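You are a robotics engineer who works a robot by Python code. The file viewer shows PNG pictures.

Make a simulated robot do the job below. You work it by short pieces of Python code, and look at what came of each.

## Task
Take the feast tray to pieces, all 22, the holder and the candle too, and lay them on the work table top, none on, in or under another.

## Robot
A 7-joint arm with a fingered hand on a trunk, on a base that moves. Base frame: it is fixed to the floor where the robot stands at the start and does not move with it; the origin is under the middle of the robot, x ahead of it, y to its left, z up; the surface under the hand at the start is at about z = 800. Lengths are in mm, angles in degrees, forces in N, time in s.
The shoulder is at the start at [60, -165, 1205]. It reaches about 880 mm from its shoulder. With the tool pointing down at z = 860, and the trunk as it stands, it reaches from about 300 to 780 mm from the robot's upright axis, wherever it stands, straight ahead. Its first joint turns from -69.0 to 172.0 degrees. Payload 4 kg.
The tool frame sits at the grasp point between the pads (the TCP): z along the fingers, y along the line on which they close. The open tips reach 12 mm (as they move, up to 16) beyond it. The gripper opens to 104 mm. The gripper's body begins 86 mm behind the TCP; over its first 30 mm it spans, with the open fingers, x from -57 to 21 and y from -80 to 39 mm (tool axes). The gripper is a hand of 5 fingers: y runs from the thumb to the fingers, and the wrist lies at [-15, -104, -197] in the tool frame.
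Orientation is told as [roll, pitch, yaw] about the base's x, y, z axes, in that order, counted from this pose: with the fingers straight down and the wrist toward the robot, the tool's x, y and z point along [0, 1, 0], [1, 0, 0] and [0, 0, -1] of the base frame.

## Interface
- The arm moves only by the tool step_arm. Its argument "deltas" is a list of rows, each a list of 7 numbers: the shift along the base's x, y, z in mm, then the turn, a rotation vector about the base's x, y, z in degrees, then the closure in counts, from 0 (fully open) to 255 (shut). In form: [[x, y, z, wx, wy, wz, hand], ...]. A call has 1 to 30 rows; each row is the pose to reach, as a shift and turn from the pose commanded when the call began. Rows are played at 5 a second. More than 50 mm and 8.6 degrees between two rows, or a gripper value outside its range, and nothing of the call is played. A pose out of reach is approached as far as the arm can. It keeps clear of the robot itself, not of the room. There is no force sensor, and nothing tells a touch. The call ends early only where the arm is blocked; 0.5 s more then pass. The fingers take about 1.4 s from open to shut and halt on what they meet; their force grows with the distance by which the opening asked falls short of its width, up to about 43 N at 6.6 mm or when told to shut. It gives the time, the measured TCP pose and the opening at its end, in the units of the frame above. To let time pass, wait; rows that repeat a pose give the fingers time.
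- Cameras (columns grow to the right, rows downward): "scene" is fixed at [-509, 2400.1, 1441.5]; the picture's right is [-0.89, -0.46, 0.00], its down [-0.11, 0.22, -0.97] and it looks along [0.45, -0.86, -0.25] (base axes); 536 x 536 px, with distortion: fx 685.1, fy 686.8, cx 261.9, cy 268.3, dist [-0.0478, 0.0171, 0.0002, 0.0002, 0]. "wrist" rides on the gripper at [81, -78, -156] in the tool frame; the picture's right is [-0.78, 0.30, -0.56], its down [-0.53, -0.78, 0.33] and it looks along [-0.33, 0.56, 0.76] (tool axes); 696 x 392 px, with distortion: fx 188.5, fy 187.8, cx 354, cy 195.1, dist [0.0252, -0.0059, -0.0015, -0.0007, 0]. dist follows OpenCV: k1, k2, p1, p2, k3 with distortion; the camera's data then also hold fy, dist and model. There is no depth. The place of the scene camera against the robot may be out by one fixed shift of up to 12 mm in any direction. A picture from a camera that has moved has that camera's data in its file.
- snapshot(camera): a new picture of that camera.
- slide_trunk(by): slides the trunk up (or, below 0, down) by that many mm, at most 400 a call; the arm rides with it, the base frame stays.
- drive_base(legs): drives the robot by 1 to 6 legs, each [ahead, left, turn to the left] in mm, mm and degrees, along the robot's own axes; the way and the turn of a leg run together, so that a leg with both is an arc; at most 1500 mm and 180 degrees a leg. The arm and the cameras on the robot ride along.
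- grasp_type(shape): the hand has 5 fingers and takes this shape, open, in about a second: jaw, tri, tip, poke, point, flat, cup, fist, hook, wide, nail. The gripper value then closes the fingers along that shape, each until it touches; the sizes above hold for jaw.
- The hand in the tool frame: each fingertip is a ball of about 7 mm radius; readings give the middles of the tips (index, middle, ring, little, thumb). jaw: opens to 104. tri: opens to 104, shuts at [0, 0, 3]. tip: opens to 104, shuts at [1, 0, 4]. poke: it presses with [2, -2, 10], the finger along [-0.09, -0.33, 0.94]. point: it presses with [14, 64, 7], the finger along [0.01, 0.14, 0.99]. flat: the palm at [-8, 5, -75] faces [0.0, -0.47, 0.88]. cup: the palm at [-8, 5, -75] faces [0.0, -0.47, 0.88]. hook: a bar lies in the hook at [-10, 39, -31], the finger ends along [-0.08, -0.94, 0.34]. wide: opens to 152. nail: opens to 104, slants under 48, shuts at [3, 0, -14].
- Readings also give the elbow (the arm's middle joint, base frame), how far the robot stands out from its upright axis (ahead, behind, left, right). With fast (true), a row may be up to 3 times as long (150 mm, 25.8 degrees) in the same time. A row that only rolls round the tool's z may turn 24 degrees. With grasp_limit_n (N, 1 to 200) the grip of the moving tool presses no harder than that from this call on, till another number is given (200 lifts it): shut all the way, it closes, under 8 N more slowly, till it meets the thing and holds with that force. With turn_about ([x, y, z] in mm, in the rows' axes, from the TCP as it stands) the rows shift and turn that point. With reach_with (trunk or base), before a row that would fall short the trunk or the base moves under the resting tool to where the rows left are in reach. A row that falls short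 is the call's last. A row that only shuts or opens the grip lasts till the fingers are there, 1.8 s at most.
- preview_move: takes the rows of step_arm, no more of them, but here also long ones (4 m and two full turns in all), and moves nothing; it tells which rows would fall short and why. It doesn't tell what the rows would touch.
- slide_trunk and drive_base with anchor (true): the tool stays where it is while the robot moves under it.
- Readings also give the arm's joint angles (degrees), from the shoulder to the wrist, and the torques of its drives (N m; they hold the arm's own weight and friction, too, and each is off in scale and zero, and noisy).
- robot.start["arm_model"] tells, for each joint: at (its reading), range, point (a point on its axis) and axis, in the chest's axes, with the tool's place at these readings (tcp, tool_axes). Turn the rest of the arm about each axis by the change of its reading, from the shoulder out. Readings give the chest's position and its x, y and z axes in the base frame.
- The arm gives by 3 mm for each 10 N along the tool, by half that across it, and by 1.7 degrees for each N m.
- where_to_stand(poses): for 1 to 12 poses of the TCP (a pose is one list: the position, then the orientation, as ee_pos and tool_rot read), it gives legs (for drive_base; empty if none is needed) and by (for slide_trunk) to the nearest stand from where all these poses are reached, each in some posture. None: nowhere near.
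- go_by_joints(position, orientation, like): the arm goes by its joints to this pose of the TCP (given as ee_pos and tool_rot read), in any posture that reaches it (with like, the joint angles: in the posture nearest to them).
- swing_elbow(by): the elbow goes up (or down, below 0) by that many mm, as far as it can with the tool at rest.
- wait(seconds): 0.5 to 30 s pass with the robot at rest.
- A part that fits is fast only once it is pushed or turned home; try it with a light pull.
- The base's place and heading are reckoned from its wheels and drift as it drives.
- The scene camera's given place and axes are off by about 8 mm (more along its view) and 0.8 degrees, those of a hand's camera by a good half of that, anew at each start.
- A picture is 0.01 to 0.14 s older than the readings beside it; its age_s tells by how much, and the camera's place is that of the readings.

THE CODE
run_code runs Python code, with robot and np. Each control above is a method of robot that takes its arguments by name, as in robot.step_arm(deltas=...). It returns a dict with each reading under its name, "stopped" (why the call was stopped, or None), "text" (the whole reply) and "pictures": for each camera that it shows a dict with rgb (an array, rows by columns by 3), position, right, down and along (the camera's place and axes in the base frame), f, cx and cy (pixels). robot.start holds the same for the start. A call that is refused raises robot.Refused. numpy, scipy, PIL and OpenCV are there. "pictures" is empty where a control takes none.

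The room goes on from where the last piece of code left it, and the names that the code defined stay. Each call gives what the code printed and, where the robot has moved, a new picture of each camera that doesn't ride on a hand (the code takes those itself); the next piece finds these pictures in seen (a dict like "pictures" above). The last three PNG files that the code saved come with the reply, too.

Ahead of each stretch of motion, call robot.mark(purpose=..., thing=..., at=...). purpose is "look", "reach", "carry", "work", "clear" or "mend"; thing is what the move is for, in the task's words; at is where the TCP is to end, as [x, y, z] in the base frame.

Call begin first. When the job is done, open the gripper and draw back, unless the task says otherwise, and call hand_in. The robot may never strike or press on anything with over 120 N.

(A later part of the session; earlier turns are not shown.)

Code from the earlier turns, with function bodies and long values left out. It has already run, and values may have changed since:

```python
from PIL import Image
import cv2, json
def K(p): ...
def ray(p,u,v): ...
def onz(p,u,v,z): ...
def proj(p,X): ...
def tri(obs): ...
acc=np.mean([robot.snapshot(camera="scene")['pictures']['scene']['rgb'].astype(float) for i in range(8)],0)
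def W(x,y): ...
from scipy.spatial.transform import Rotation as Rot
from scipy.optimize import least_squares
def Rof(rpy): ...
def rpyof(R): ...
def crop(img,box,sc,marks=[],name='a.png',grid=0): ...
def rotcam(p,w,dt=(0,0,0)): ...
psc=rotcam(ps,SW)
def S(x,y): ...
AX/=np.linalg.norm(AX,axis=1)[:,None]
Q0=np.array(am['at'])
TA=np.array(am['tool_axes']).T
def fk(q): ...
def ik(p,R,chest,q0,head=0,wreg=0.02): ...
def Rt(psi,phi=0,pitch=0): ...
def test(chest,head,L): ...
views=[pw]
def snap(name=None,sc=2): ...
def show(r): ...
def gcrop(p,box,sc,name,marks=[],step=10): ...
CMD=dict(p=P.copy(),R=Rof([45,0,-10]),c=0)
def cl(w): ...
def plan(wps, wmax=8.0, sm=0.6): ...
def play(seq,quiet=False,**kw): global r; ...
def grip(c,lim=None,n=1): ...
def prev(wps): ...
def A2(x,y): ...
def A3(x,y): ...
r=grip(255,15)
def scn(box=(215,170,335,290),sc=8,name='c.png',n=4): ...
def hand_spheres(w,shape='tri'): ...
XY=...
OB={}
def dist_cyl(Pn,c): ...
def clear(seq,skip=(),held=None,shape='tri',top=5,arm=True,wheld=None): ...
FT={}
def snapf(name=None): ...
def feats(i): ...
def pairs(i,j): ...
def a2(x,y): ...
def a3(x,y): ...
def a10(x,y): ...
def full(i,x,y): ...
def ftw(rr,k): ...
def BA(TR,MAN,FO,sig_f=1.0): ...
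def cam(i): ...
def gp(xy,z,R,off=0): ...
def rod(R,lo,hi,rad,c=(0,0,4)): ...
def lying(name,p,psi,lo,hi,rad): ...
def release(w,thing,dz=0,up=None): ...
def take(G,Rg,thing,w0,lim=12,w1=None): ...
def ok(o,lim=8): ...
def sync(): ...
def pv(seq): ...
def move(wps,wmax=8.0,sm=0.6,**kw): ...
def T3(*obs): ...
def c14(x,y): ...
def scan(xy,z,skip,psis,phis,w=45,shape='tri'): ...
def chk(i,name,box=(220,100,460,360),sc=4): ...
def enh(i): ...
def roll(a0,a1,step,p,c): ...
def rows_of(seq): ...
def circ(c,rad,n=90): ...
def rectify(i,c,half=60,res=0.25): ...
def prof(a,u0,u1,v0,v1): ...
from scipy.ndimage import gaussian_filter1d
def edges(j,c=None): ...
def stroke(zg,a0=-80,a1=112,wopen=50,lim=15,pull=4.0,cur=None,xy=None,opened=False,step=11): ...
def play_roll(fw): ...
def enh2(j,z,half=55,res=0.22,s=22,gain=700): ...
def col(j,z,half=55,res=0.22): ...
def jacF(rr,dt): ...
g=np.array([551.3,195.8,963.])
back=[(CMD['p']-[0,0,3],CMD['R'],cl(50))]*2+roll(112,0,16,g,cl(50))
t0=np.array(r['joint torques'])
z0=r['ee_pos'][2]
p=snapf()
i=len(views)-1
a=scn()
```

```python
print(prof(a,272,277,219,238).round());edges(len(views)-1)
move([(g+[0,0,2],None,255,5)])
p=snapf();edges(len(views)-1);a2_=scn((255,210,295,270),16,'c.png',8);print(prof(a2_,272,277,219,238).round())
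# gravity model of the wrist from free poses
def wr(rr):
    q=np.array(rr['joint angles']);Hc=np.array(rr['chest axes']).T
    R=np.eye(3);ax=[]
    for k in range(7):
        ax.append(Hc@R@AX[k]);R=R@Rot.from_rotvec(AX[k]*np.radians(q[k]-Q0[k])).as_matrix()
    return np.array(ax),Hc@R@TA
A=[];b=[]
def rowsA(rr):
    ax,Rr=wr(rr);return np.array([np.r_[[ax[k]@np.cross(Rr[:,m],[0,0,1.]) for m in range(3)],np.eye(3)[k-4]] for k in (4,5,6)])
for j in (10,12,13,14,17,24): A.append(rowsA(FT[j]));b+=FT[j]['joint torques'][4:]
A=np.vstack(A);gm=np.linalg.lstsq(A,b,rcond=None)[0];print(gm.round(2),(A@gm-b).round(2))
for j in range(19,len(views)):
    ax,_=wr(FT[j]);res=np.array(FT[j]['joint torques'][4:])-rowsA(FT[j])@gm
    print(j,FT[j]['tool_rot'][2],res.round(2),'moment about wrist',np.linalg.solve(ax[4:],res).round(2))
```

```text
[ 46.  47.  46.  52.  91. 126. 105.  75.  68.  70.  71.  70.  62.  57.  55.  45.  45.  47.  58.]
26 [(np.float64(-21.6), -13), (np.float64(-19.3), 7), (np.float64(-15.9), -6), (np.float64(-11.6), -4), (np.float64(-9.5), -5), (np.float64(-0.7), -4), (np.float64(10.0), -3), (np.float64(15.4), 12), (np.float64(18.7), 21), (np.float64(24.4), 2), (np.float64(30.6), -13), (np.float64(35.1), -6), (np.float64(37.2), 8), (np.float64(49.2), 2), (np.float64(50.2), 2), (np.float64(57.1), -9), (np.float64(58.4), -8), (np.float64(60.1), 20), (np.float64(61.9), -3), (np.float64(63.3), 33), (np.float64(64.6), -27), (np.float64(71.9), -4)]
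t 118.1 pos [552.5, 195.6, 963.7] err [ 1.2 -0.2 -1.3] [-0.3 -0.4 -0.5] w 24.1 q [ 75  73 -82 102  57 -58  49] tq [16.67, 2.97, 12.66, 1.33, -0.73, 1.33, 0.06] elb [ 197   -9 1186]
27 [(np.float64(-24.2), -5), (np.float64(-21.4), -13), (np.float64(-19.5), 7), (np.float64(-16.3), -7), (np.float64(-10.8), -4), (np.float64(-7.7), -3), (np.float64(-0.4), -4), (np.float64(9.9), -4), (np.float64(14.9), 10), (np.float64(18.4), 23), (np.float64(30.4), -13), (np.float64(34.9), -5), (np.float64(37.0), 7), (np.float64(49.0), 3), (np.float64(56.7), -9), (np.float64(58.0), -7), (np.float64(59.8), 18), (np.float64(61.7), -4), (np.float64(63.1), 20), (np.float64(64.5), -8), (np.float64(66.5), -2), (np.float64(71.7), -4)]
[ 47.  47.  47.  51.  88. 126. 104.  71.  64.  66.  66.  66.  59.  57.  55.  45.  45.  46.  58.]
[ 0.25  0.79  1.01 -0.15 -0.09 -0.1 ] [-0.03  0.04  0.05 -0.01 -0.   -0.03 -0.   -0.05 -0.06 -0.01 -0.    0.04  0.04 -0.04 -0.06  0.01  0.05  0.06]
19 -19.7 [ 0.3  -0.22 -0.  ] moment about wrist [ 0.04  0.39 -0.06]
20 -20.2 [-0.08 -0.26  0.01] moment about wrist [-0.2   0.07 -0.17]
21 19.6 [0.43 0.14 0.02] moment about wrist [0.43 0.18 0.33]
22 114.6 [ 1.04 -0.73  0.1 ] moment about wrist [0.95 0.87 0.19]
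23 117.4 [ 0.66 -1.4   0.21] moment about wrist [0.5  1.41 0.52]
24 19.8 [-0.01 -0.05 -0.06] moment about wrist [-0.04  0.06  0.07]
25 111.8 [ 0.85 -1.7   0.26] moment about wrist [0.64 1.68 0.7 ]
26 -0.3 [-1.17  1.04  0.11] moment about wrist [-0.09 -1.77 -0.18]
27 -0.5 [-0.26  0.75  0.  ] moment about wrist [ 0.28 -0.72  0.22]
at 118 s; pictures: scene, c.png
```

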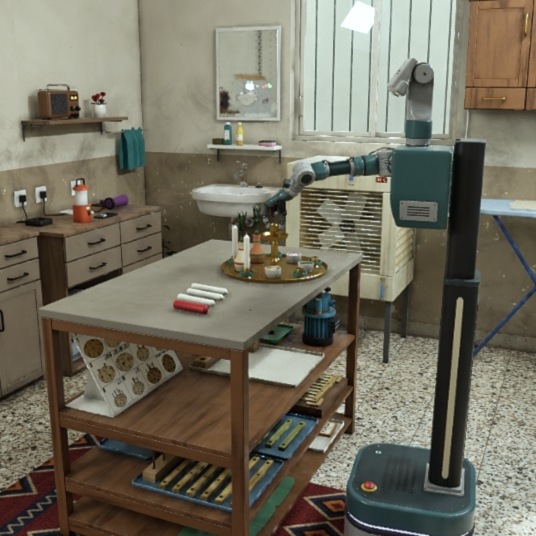

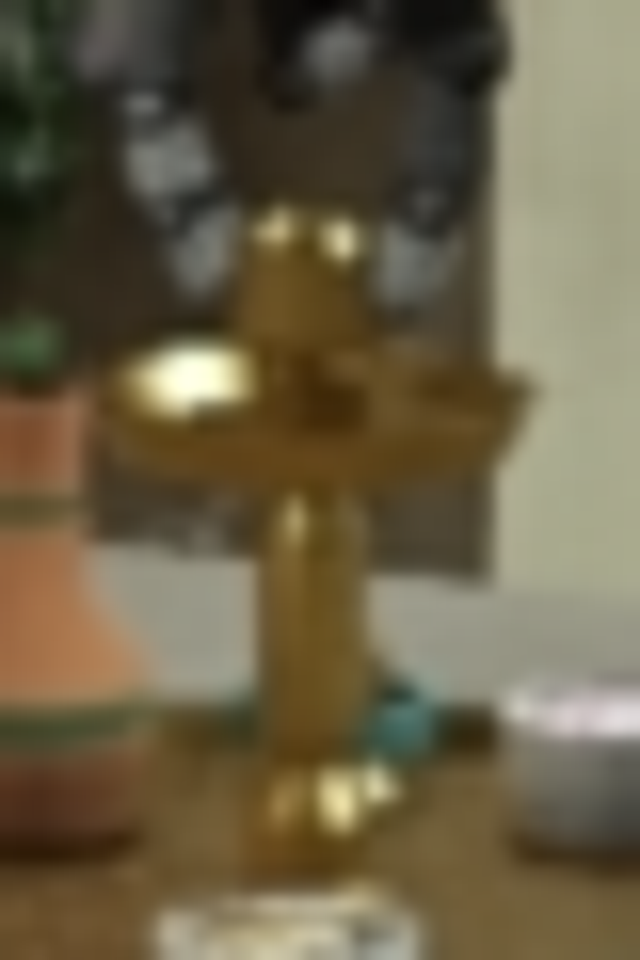

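```python
XY['c']=(551.5,196.)
def fwd(g,a0,a1,pull,step=11,lim=None):
    fw=roll(a0,a1,step,g,255);n=len(fw)
    fw=[(p+[0,0,pull*(0.4+0.6*(k+1)/n)],R,c) for k,(p,R,c) in enumerate(fw)]
    assert pv(fw);play(fw,**({} if lim is None else dict(grasp_limit_n=lim)))
robot.mark(purpose='work',thing='holder socket',at=[551,196,968])
fwd(np.array([551.5,196,963.5]),0,122,4.5,lim=12)
p=snapf();edges(len(views)-1)
if r['ee_pos'][2]-CMD['p'][2]<-1:
    stroke(965.,a1=122,pull=5,lim=12)
    p=snapf();edges(len(views)-1)
gcrop(p,(270,170,410,300),7,'a.png')
```

```text
t 121.1 pos [552.0, 196.3, 965.4] err [ 0.5  0.3 -2.6] [ 0.4 -0.2 -0.3] w 27.9 q [  78   47  -76   43  115 -104 -113] tq [20.3, 0.81, 6.94, 2.07, 1.89, -1.14, 0.12] elb [ 303   98 1171]
28 [(np.float64(-23.6), 6), (np.float64(-20.6), -4), (np.float64(-17.9), 14), (np.float64(-13.1), -22), (np.float64(-6.6), -5), (np.float64(-4.8), -4), (np.float64(-0.5), 3), (np.float64(3.6), -6), (np.float64(13.1), -2), (np.float64(18.3), 27), (np.float64(21.5), -6), (np.float64(33.4), -11), (np.float64(40.0), 5), (np.float64(40.9), 5), (np.float64(59.7), -10), (np.float64(63.0), 6), (np.float64(66.0), 62), (np.float64(67.2), -35), (np.float64(68.5), 7), (np.float64(70.6), 9), (np.float64(73.6), 7), (np.float64(74.6), -7)]
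t 126.4 pos [551.2, 195.0, 965.4] err [-0.3 -1.   0.4] [-0.1  0.2  0.1] w 30.1 q [  76   51  -80   87   51 -109  120] tq [16.7, 0.96, 7.98, 0.59, -0.66, -0.03, 0.05] elb [ 289   76 1160]
t 130.8 pos [552.9, 196.6, 968.3] err [ 1.4  0.6 -1.7] [ 0.6 -1.2 -0.3] w 26.3 q [  78   48  -76   44  115 -103 -112] tq [19.16, 3.07, 6.11, 1.26, 1.23, -2.11, 0.31] elb [ 303   91 1168]
rise 2.9 [[9.4, 21.5, 4.2], [-8.3, 19.9, 2.8], [-24.6, -4.7, -65.4], [-36.9, -6.2, -70.0], [0.1, -24.9, 2.7]]
29 [(np.float64(-22.9), 10), (np.float64(-20.3), 7), (np.float64(-14.7), -15), (np.float64(-8.8), -5), (np.float64(-1.8), 3), (np.float64(1.9), -5), (np.float64(11.8), -3), (np.float64(17.1), 27), (np.float64(20.1), -12), (np.float64(32.0), -10), (np.float64(38.5), 6), (np.float64(59.0), -11), (np.float64(61.9), 4), (np.float64(63.8), 23), (np.float64(65.2), 19), (np.float64(69.2), 8), (np.float64(71.4), 6), (np.float64(73.6), -32)]
at 131 s; pictures: scene, a.png
```

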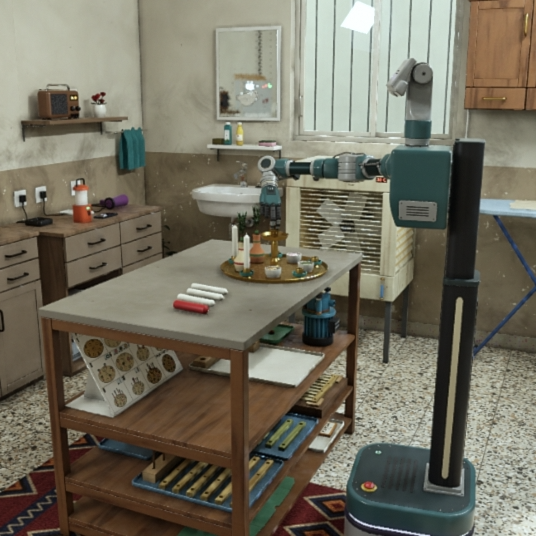

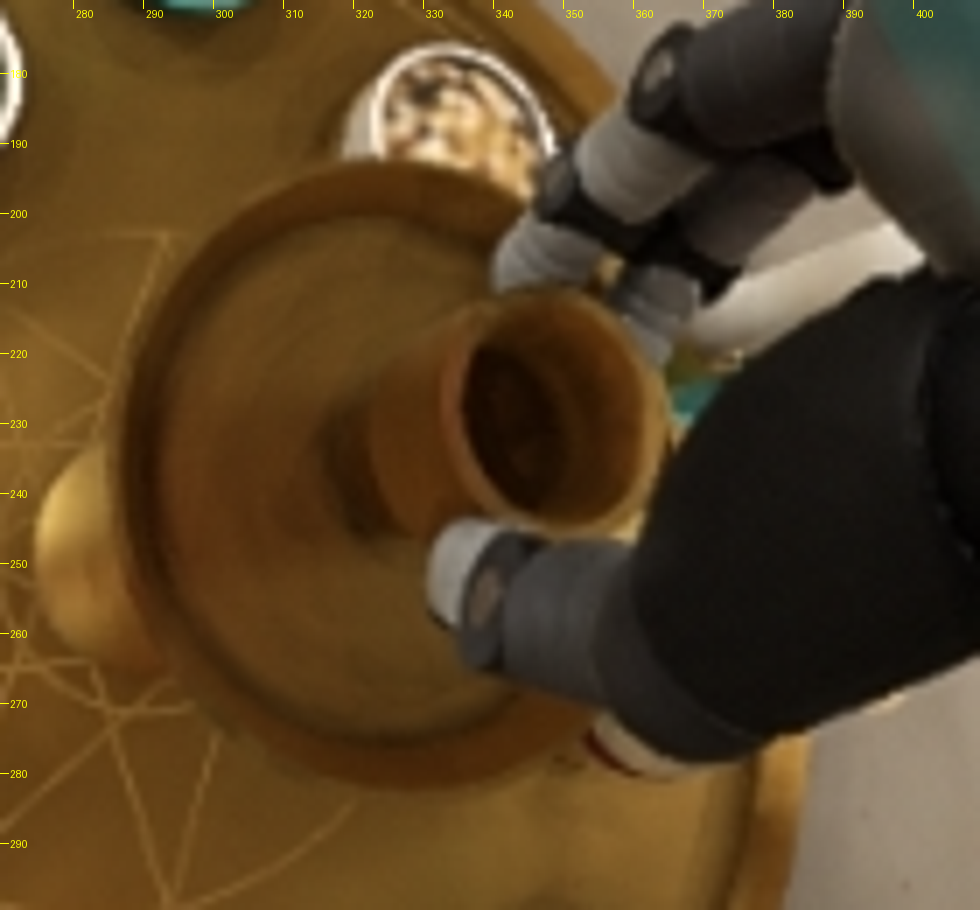

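```python
def stroke(zg,a0=-80,a1=122,wopen=50,lim=12,pull=5.0,xy0=(553.3,196.3),xy1=(551.8,196.2),step=11):
    cur=rpyof(CMD['R'])[2];g0=np.array([*xy0,zg]);g1=np.array([*xy1,zg+pull]);p0=CMD['p']-[0,0,pull/2]
    b=roll(cur,a0,16,g0,cl(wopen));n=len(b)
    back=[(p0,CMD['R'],cl(wopen))]*2+[(p0+(g0-p0)*(k+1)/n,R,c) for k,(p,R,c) in enumerate(b)]
    assert pv(back);play(back,quiet=True)
    grip(255,lim);z0=r['ee_pos'][2]
    fw=roll(a0,a1,step,g0,255);n=len(fw)
    fw=[(g0+(g1-g0)*np.array([(k+1)/n,(k+1)/n,0.4+0.6*(k+1)/n]),R,c) for k,(p,R,c) in enumerate(fw)]
    assert pv(fw);play(fw);print('rise',round(r['ee_pos'][2]-z0,1),r['fingertips'])
    return r['ee_pos'][2]-CMD['p'][2]
def edg():
    j=len(views)-1;im=rectify(j,[*XY['c'],969.5],75,0.1).astype(float).mean(2)
    g=gaussian_filter1d(im[:,690:760].mean(1),4,order=1);x=np.arange(1500)*.1-75
    m=(x>8)&(x<24);a=x[m][g[m].argmax()];m=(x>52)&(x<62);b=x[m][g[m].argmin()];print('gap',round(b-a,1),round(a,1),round(b,1))
e=stroke(966.,pull=5.5);p=snapf();edg()
if e<-1.2: e=stroke(966.5,pull=5.5);p=snapf();edg()
gcrop(p,(270,170,410,300),7,'a.png');scn();
```

```text
t 135.6 pos [553.0, 195.6, 965.1] err [-0.3 -0.7 -0.9] [-0.2  0.2 -0.2] w 30.9 q [  77   51  -81   86   51 -109  120] tq [16.44, 1.79, 7.48, 0.86, -0.45, -0.46, 0.04] elb [ 293   77 1167]
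t 140.1 pos [551.9, 196.1, 969.7] err [ 0.1 -0.1 -1.8] [ 0.  -0.4 -0.1] w 29.3 q [  78   47  -76   43  115 -104 -113] tq [21.17, 1.67, 6.91, 0.97, 1.34, -0.99, 0.17] elb [ 305   94 1169]
rise 4.6 [[7.9, 20.4, 3.3], [-9.0, 21.2, 3.7], [-25.2, -3.5, -65.1], [-36.9, -6.7, -70.8], [1.4, -23.6, 2.7]]
gap 41.5 17.7 59.2
t 145.6 pos [553.0, 195.6, 965.2] err [-0.3 -0.7 -1.3] [-0.3 -0.1 -0.2] w 29.1 q [  76   51  -79   86   50 -110  120] tq [16.55, 1.56, 7.62, 0.57, -0.56, -0.13, 0.04] elb [ 291   78 1162]
t 149.9 pos [551.9, 196.4, 969.6] err [ 0.1  0.2 -2.4] [ 0.7 -0.6 -0.1] w 29.1 q [  77   47  -74   44  114 -103 -113] tq [21.55, 2.05, 7.34, 2.18, 1.7, -1.73, 0.21] elb [ 304   96 1171]
rise 4.4 [[8.3, 20.2, 3.9], [-8.7, 20.3, 3.6], [-25.4, -4.4, -65.1], [-37.4, -6.1, -70.2], [1.2, -25.1, 3.3]]
gap 42.5 16.5 59.0
at 150 s; pictures: scene, a.png, c.png
```

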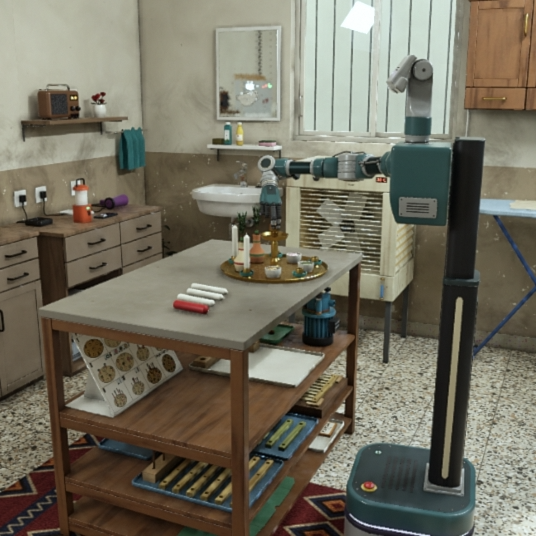

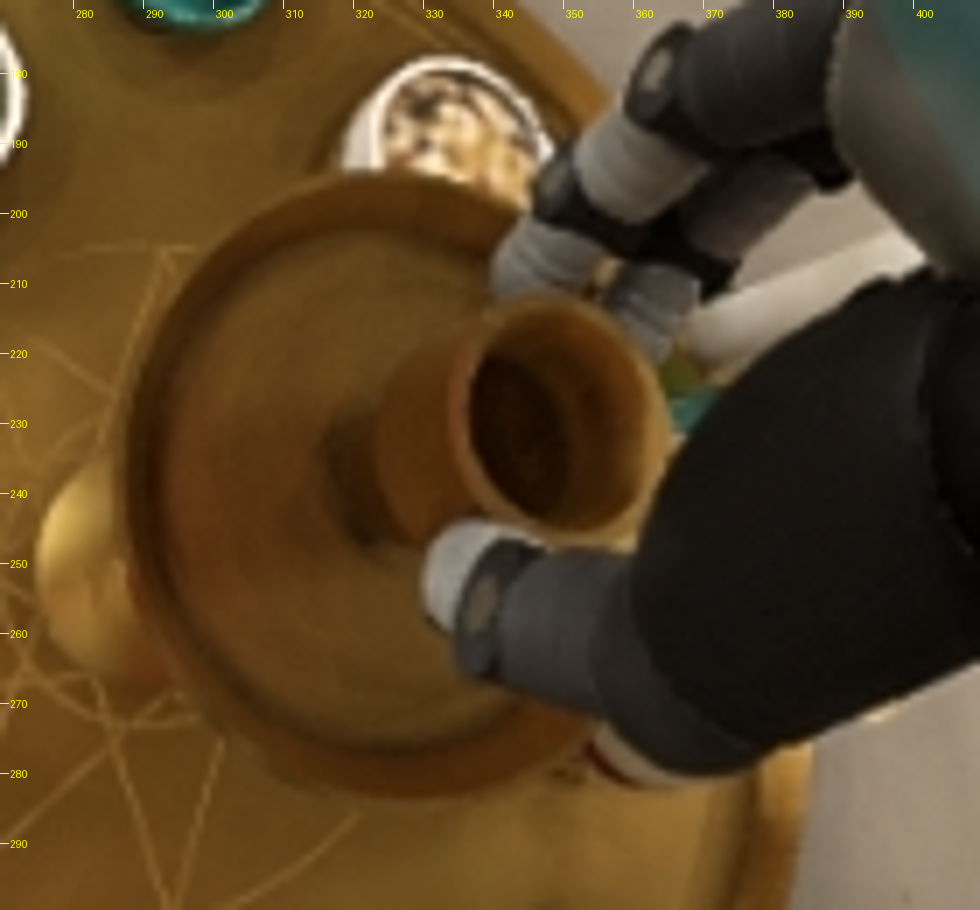

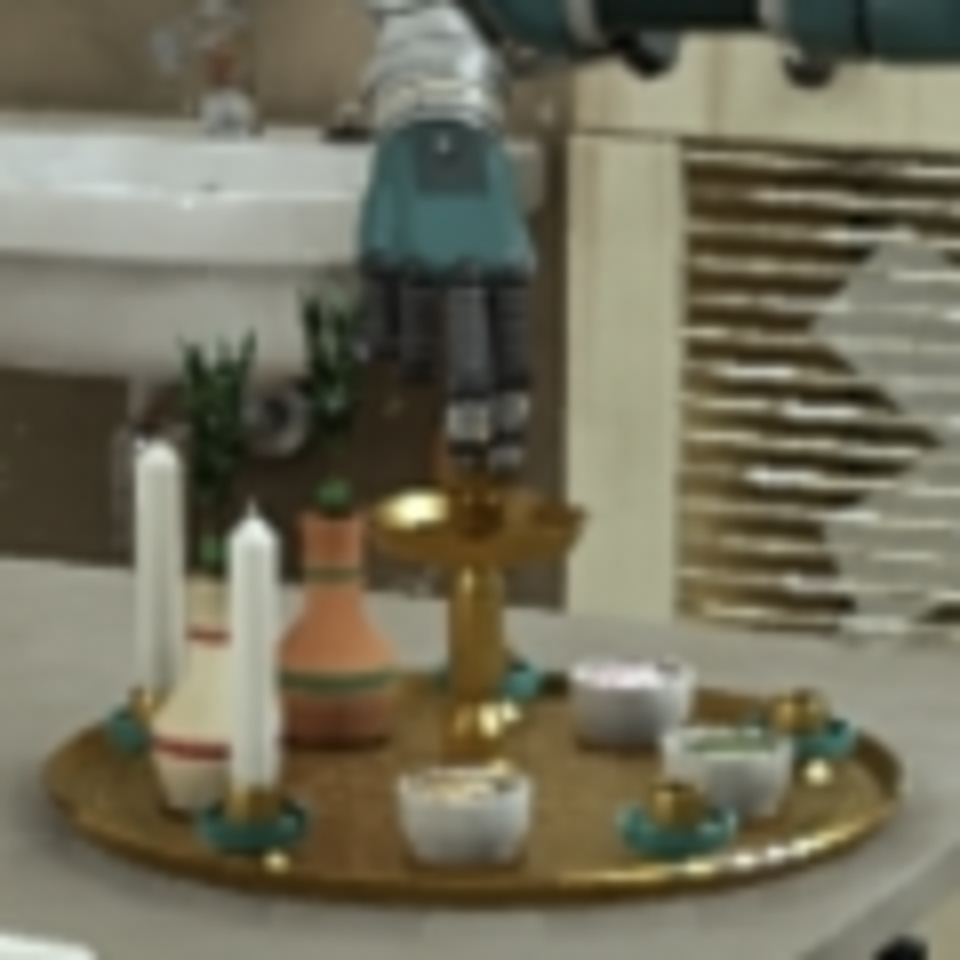

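```python
def edg():
    j=len(views)-1;im=rectify(j,[*XY['c'],969.5],75,0.1).astype(float).mean(2)
    g=gaussian_filter1d(im[:,690:760].mean(1),4,order=1);x=np.arange(1500)*.1-75
    m=(x>6)&(x<24);a=x[m][g[m].argmax()];m=(x>52)&(x<62);b=x[m][g[m].argmin()];print('gap',round(b-a,1),round(a,1),round(b,1));return b-a
last=42.5
for k in range(3):
    e=stroke(967.+.55*k,pull=5.5);p=snapf();gp_=edg()
    if e>-1.0 or gp_-last>1.4: break
    last=gp_
gcrop(p,(270,170,410,300),7,'a.png');scn();print(r['chest position'])
```

```text
t 155.1 pos [551.9, 196.5, 967.2] err [-1.4  0.2  0.2] [-0.   0.1 -0.1] w 28.9 q [  73   50  -76   86   48 -110  119] tq [16.57, 2.67, 7.45, 1.17, -0.48, -0.35, 0.0] elb [ 292   79 1161]
t 159.5 pos [551.2, 195.7, 969.3] err [-0.6 -0.5 -3.2] [ 0.7 -0.3 -0.1] w 28.6 q [  78   47  -75   43  115 -104 -113] tq [20.97, 1.12, 7.25, 1.87, 1.84, -0.88, 0.08] elb [ 307   96 1172]
rise 2.1 [[7.9, 20.5, 3.6], [-9.1, 20.9, 2.8], [-25.3, -3.8, -64.7], [-37.4, -6.6, -71.4], [0.5, -23.7, 3.2]]
gap 43.4 14.7 58.1
t 164.7 pos [552.5, 197.4, 967.4] err [-0.8  1.1 -0.1] [-0.1  0.1 -0. ] w 30.5 q [  73   50  -76   86   48 -110  119] tq [16.5, 2.87, 7.35, 0.82, -0.46, -0.27, -0.02] elb [ 288   81 1158]
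t 169.1 pos [551.3, 197.0, 972.6] err [-0.5  0.8 -0.4] [ 0.4 -0.7  0. ] w 30.5 q [  77   46  -73   42  112 -104 -113] tq [18.49, 1.15, 5.82, 1.25, 1.2, -0.77, 0.06] elb [ 305   99 1172]
rise 5.2 [[9.2, 21.7, 4.0], [-7.7, 21.1, 3.1], [-25.3, -4.6, -66.1], [-36.8, -6.2, -69.7], [-0.3, -23.1, 3.5]]
gap 46.3 13.0 59.3
[-71.1, 443.7, 1226.8]
at 169 s; pictures: scene, a.png, c.png
```

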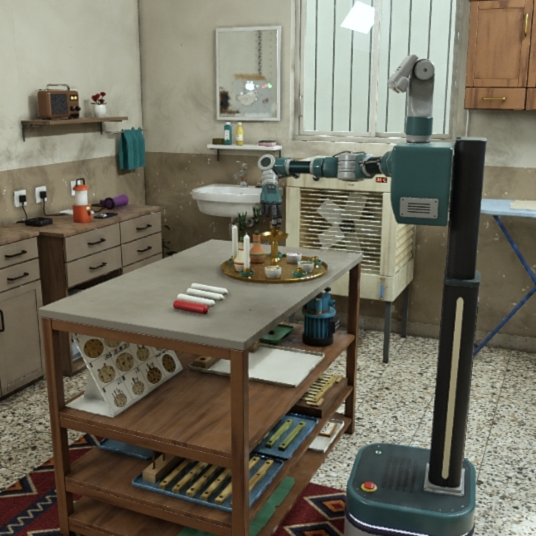

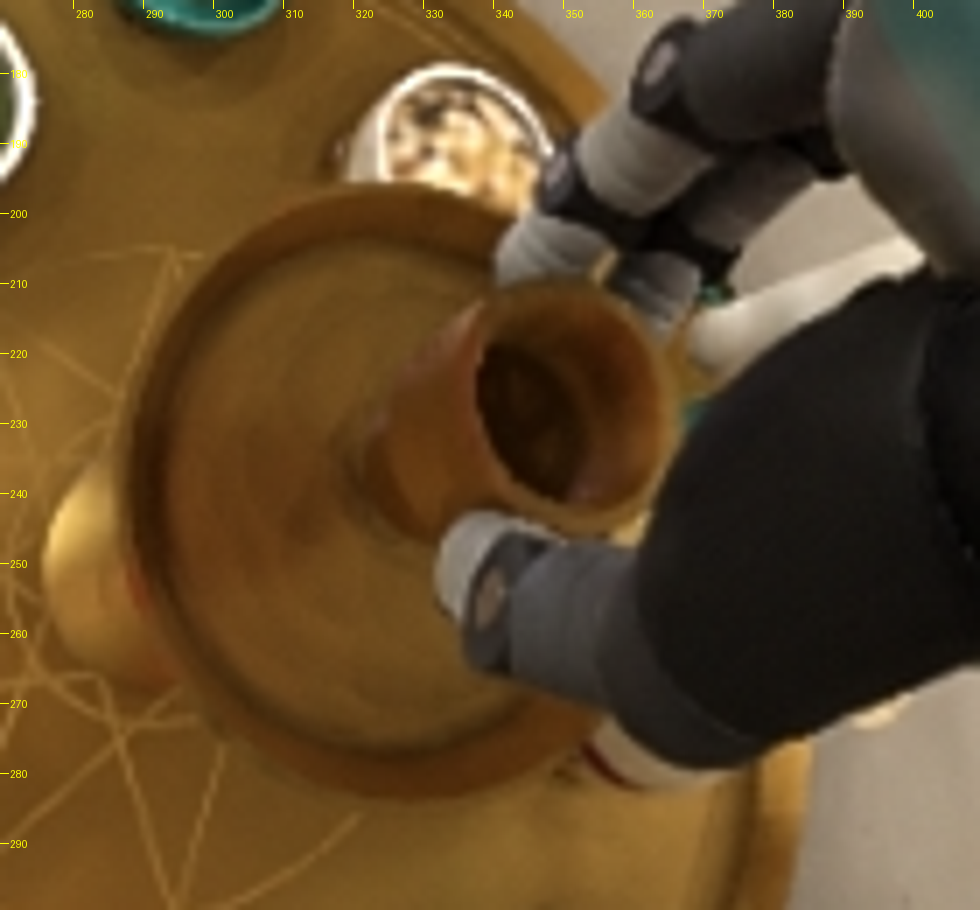

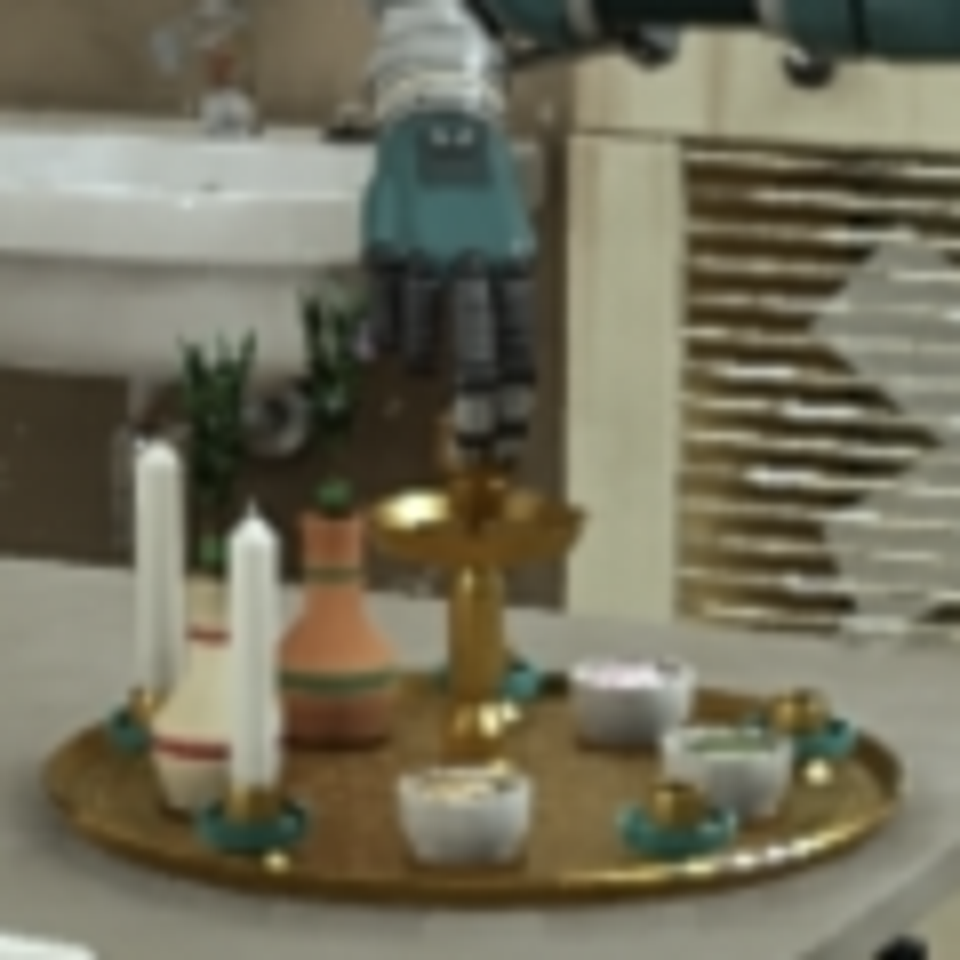

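```python
CH=np.array(r['chest position'])
g=CMD['p'].copy()
robot.mark(purpose='carry',thing='holder socket',at=[450,-110,830])
move([(g+[0,0,10],None,255,6),(g+[0,0,35],Rt(112,0),255,15),([520,130,1020],Rt(20,0),255,30)]);print(r['fingertips'])
p=snapf();gcrop(p,(200,100,440,320),5,'a.png');scn((245,180,325,270),12);
```

```text
t 173.4 pos [520.4, 130.3, 1019.2] err [ 0.4  0.3 -0.8] [-0.2 -0.3 -0.3] w 29.7 q [ 68  84 -69  98  84 -52   6] tq [10.15, 5.91, 9.56, -0.41, 0.03, 0.82, 0.04] elb [ 138  -37 1210]
[[9.2, 21.7, 4.0], [-8.7, 21.5, 4.1], [-25.3, -4.6, -66.1], [-36.8, -6.2, -69.7], [-0.3, -23.1, 3.5]]
at 173 s; pictures: scene, a.png, c.png
```

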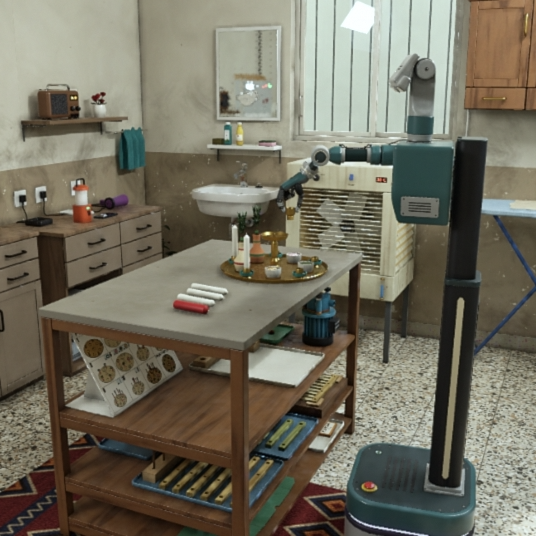

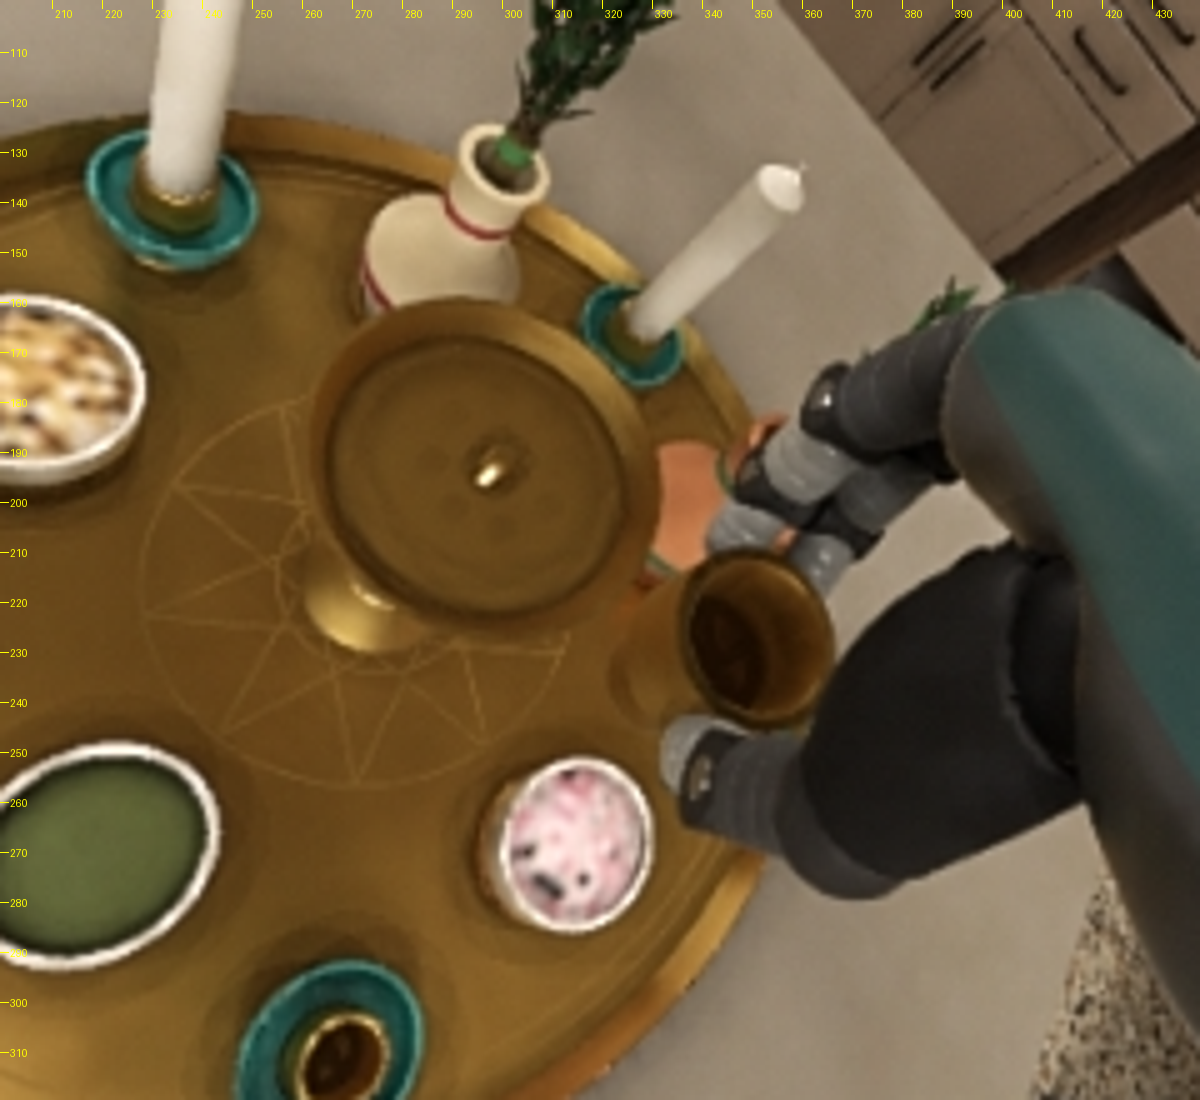

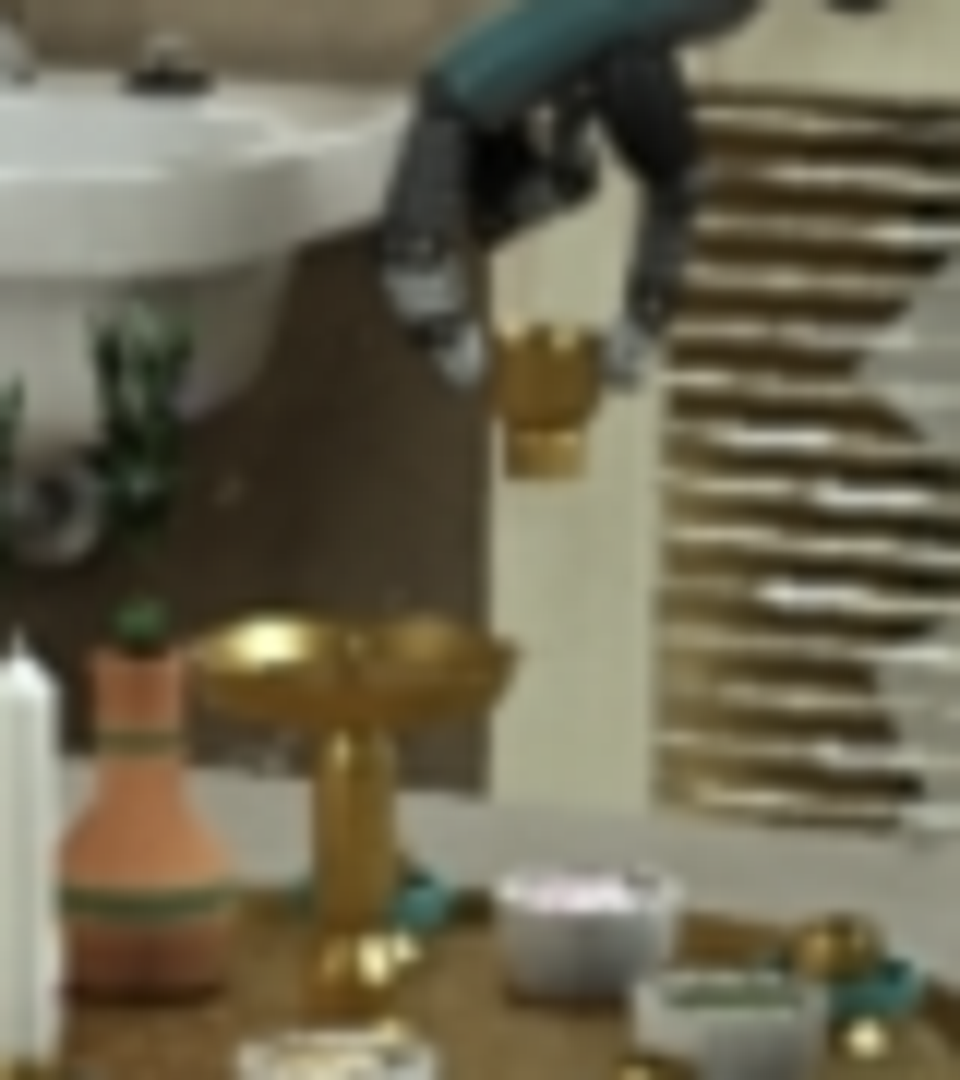

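```python
ee=np.array(r['ee_pos'])
for dz in (0,-36,-38,-40): print(dz,(proj(psc,ee+[0,0,dz])[0]-[245,180]+.5)*12)
print(onz(cam(10),406,99,800),onz(cam(14),405.5,127,800),onz(cam(10),462,331,800),onz(cam(10),240,391,800))
del OB['socket']
Rp=Rt(-10,0);PL=np.array([400,-135,838.])
wps=[([440,-60,960],Rt(0,0),255,45),(PL+[0,0,45],Rp,255,40),(PL+[0,0,8],Rp,255,20),(PL+[0,0,2],Rp,255,5)]
ok(clear(plan(wps),held=np.array([[0,0,8,18],[0,0,25,13]]),wheld=32))
move(wps);t0=np.array(r['joint torques'])
p=snapf('a.png');scn((310,225,375,280),14);
```

```text
0 [529.01664536 354.1047638 ]
-36 [527.51567533 470.23542325]
-38 [527.43243793 476.66382721]
-40 [527.34921638 483.08978054]
[1039.32921158 -172.1635416   800.        ] [1041.28152909 -172.47484504  800.        ] [339.11885738 -32.46763651 800.        ] [318.17181747 304.56700457 800.        ]
12 rows [('table', (1, 11)), ('dish', (49, 0)), ('sp2', (71, 0)), ('stem', (83, 0)), ('pink', (115, 2))] jm 38
t 176.2 pos [400.5, -135.9, 841.0] err [ 0.5 -0.9  1. ] [-0.4 -0.  -0.2] w 29.6 q [  61   96 -103   77  114  -14  -12] tq [4.24, 8.68, 7.09, -2.54, -0.03, 0.92, 0.06] elb [  69  -54 1224]
at 176 s; pictures: scene, a.png, c.png
```

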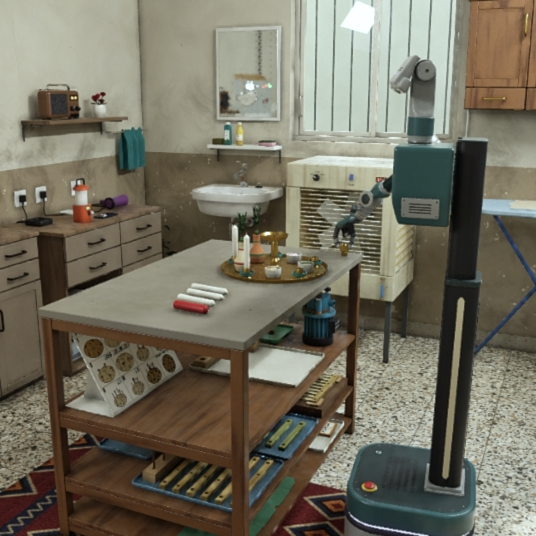

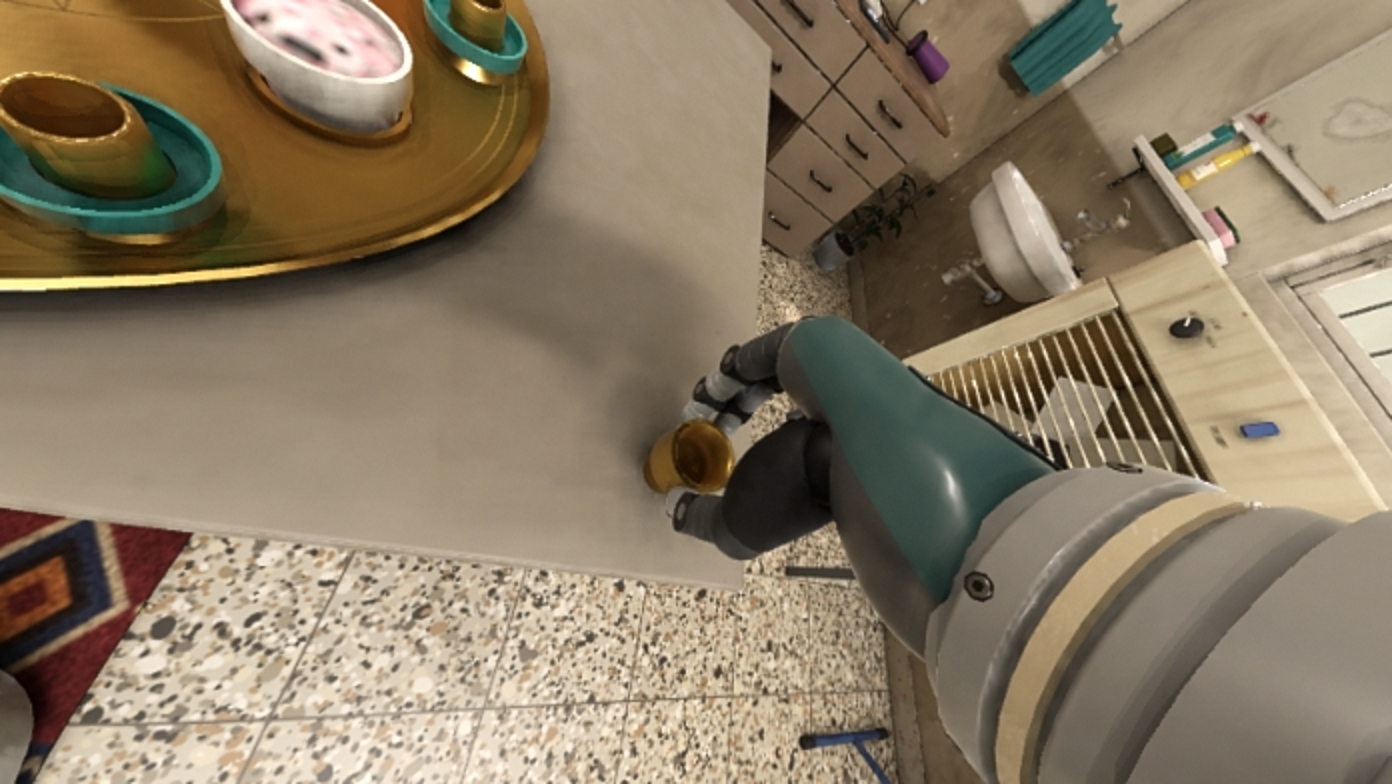

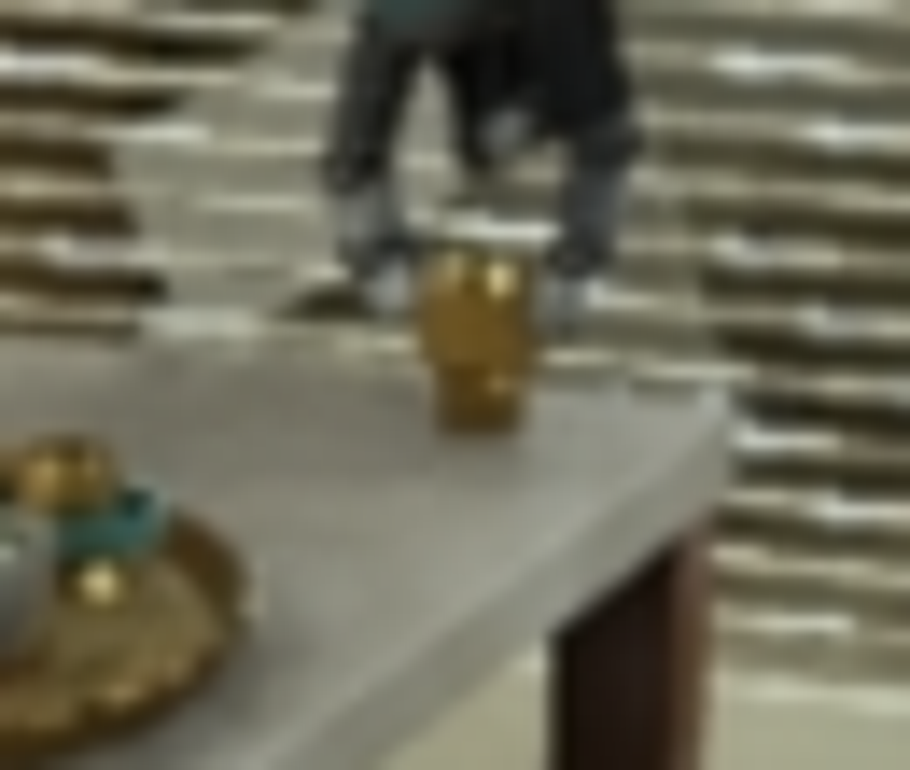

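```python
move([([400,-135,835],Rp,255,3)]);print(jacF(r,np.array(r['joint torques'])-t0))
p=snapf();gcrop(p,(300,180,400,290),7,'a.png');gcrop(p,(0,0,290,160),5,'b.png')
```

```text
t 177.1 pos [400.9, -135.2, 838.4] err [ 0.9 -0.2  3.4] [-0.5 -0.2 -0.3] w 29.7 q [  61   96 -104   77  115  -14  -13] tq [3.36, 7.4, 6.08, -2.14, -0.05, 0.55, 0.07] elb [  73  -52 1225]
[ 0.2  0.5 -3.3]
at 177 s; pictures: scene, a.png, b.png
```

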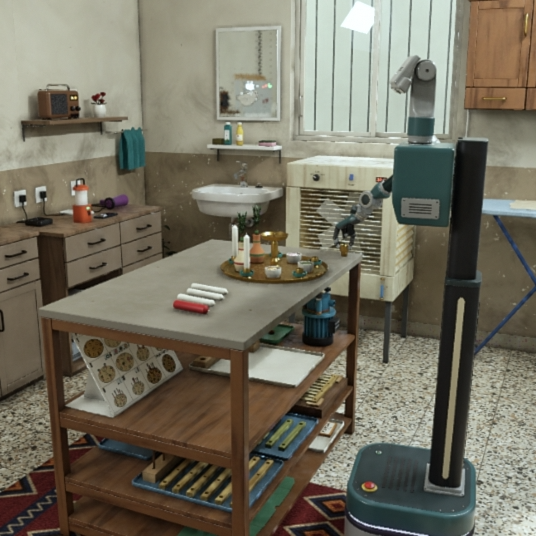

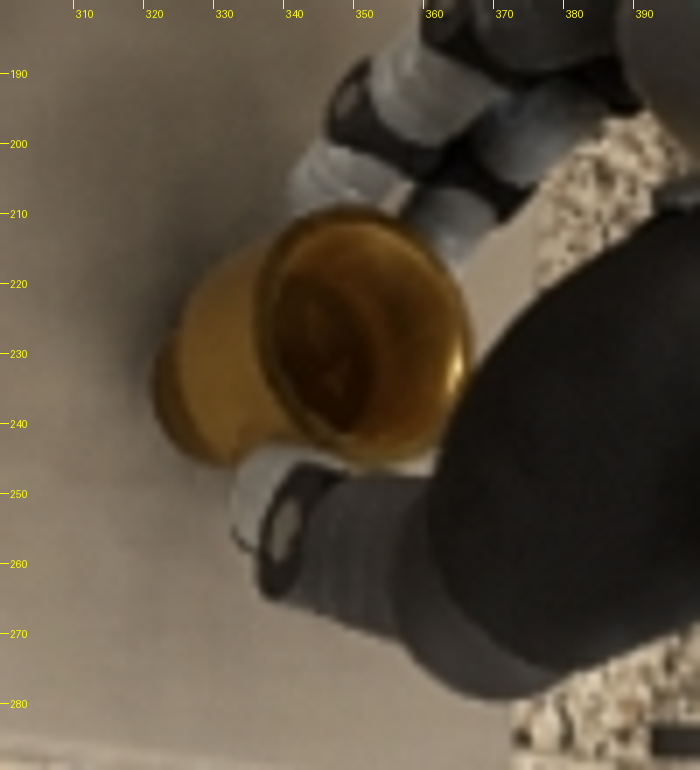

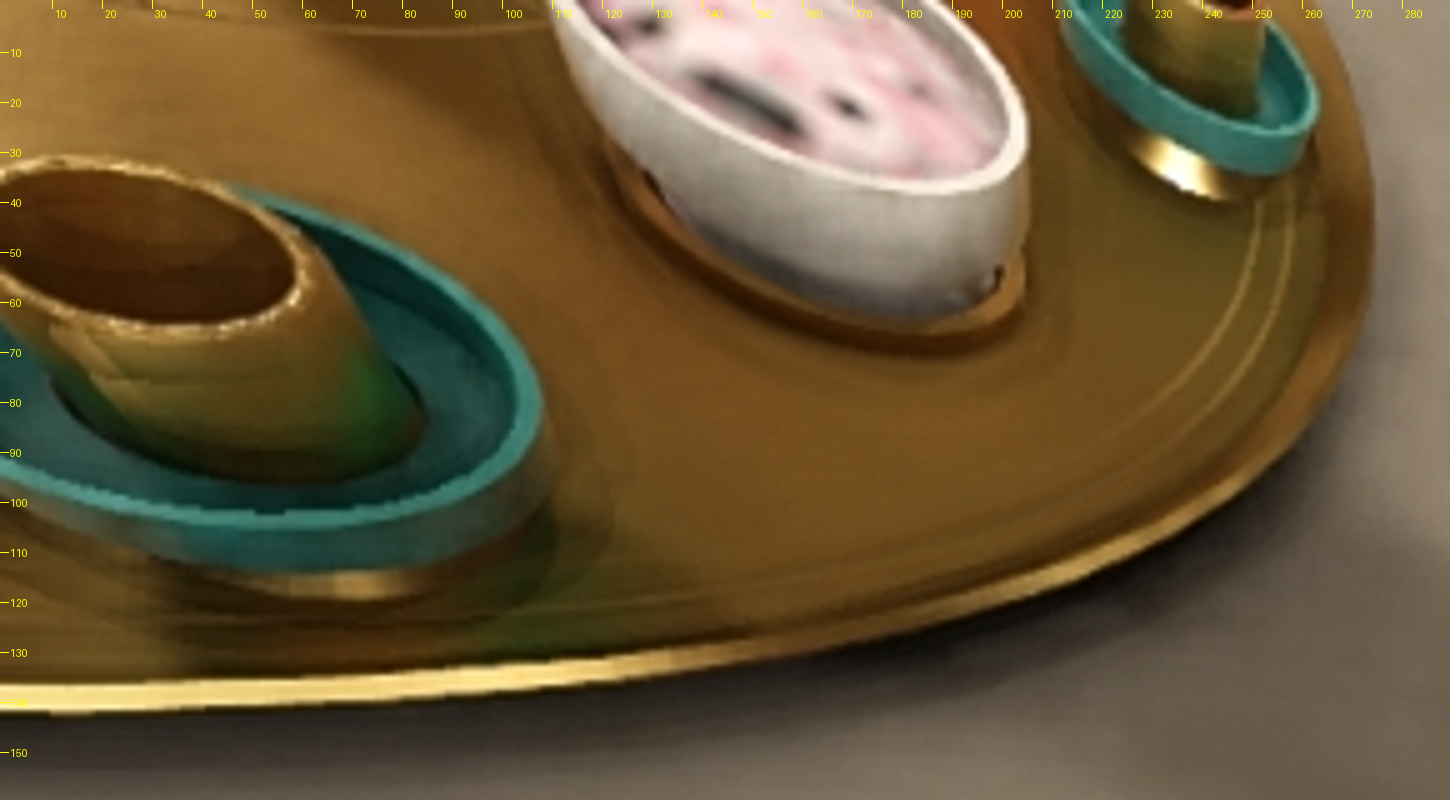

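```python
release(48,'holder socket',1.5)
OB['socket']=[(400.9,-135.2,18,800,845)]
n=len(views);print(n)
def fitc(obs,x0,fix=None):
    # obs: list of (view,[(u,v),...]); fits a level circle x,y,z,r
    def f(x):
        z=x[2] if fix is None else fix
        return np.concatenate([[np.linalg.norm(onz(cam(j),u,v,z)[:2]-x[:2])-x[3] for u,v in uv] for j,uv in obs])
    s=least_squares(f,x0);return s.x.round(1),np.abs(s.fun).max().round(1)
def cv_(box,sc,pts): return [(box[0]+(x+.5)/sc-.5,box[1]+(y+.5)/sc-.5) for x,y in pts]
jl=n-3
print('dish',fitc([(jl,cv_((200,100),5,[(310,440),(465,298),(661,490),(600,607),(345,340),(610,362)])),(10,cv_((180,95),5,[(374,578),(480,659),(661,470),(600,416),(400,635)]))],[551,196,940,48]))
print('ringC',fitc([(n-1,cv_((0,0),5,[(545,405),(270,528),(400,255),(240,185),(100,512),(480,490)])),(3,cv_((245,165),6,[(920,1180),(1005,1065),(1050,1346),(1130,1190)]))],[435,91,823,28]))
print('cupC',fitc([(n-1,cv_((0,0),5,[(307,275),(180,340),(70,155),(230,197),(60,318)]))],[435,91,838,13],838))
print('pink',fitc([(n-1,cv_((0,0),5,[(1029,140),(930,195),(700,130),(930,3)])),(jl,cv_((200,100),5,[(498,850),(583,757),(654,845),(572,934)])),(14,[(709/2,700/2),(750/2,645/2),(799/2,706/2),(757/2,763/2)])],[526,76,837,29]))
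print(onz(cam(n-1),300/5,573/5,815),onz(cam(n-2),743/2,590/2,800))
gcrop(views[10],(240,165,340,255),11,'a.png')
```

```text
t 179.3 pos [400.7, -135.4, 835.5] err [ 0.7 -0.4 -1. ] [-0.5 -0.1 -0.1] w 48.4 q [  61   96 -104   77  115  -14  -13] tq [4.3, 9.01, 6.38, -2.2, 0.11, 0.85, 0.0] elb [  73  -52 1225]
37
dish (array([554.1, 197.6, 931.1,  51.8]), np.float64(1.4))
ringC (array([435. ,  91.6, 825.3,  25.9]), np.float64(1.3))
cupC (array([435. ,  93.6, 838. ,  12.3]), np.float64(0.2))
pink (array([526.1,  77.3, 836.9,  29.2]), np.float64(1.9))
[415.42263972  76.83844973 815.        ] [ 348.87906187 -202.97431942  800.        ]
at 179 s; pictures: scene, a.png
```

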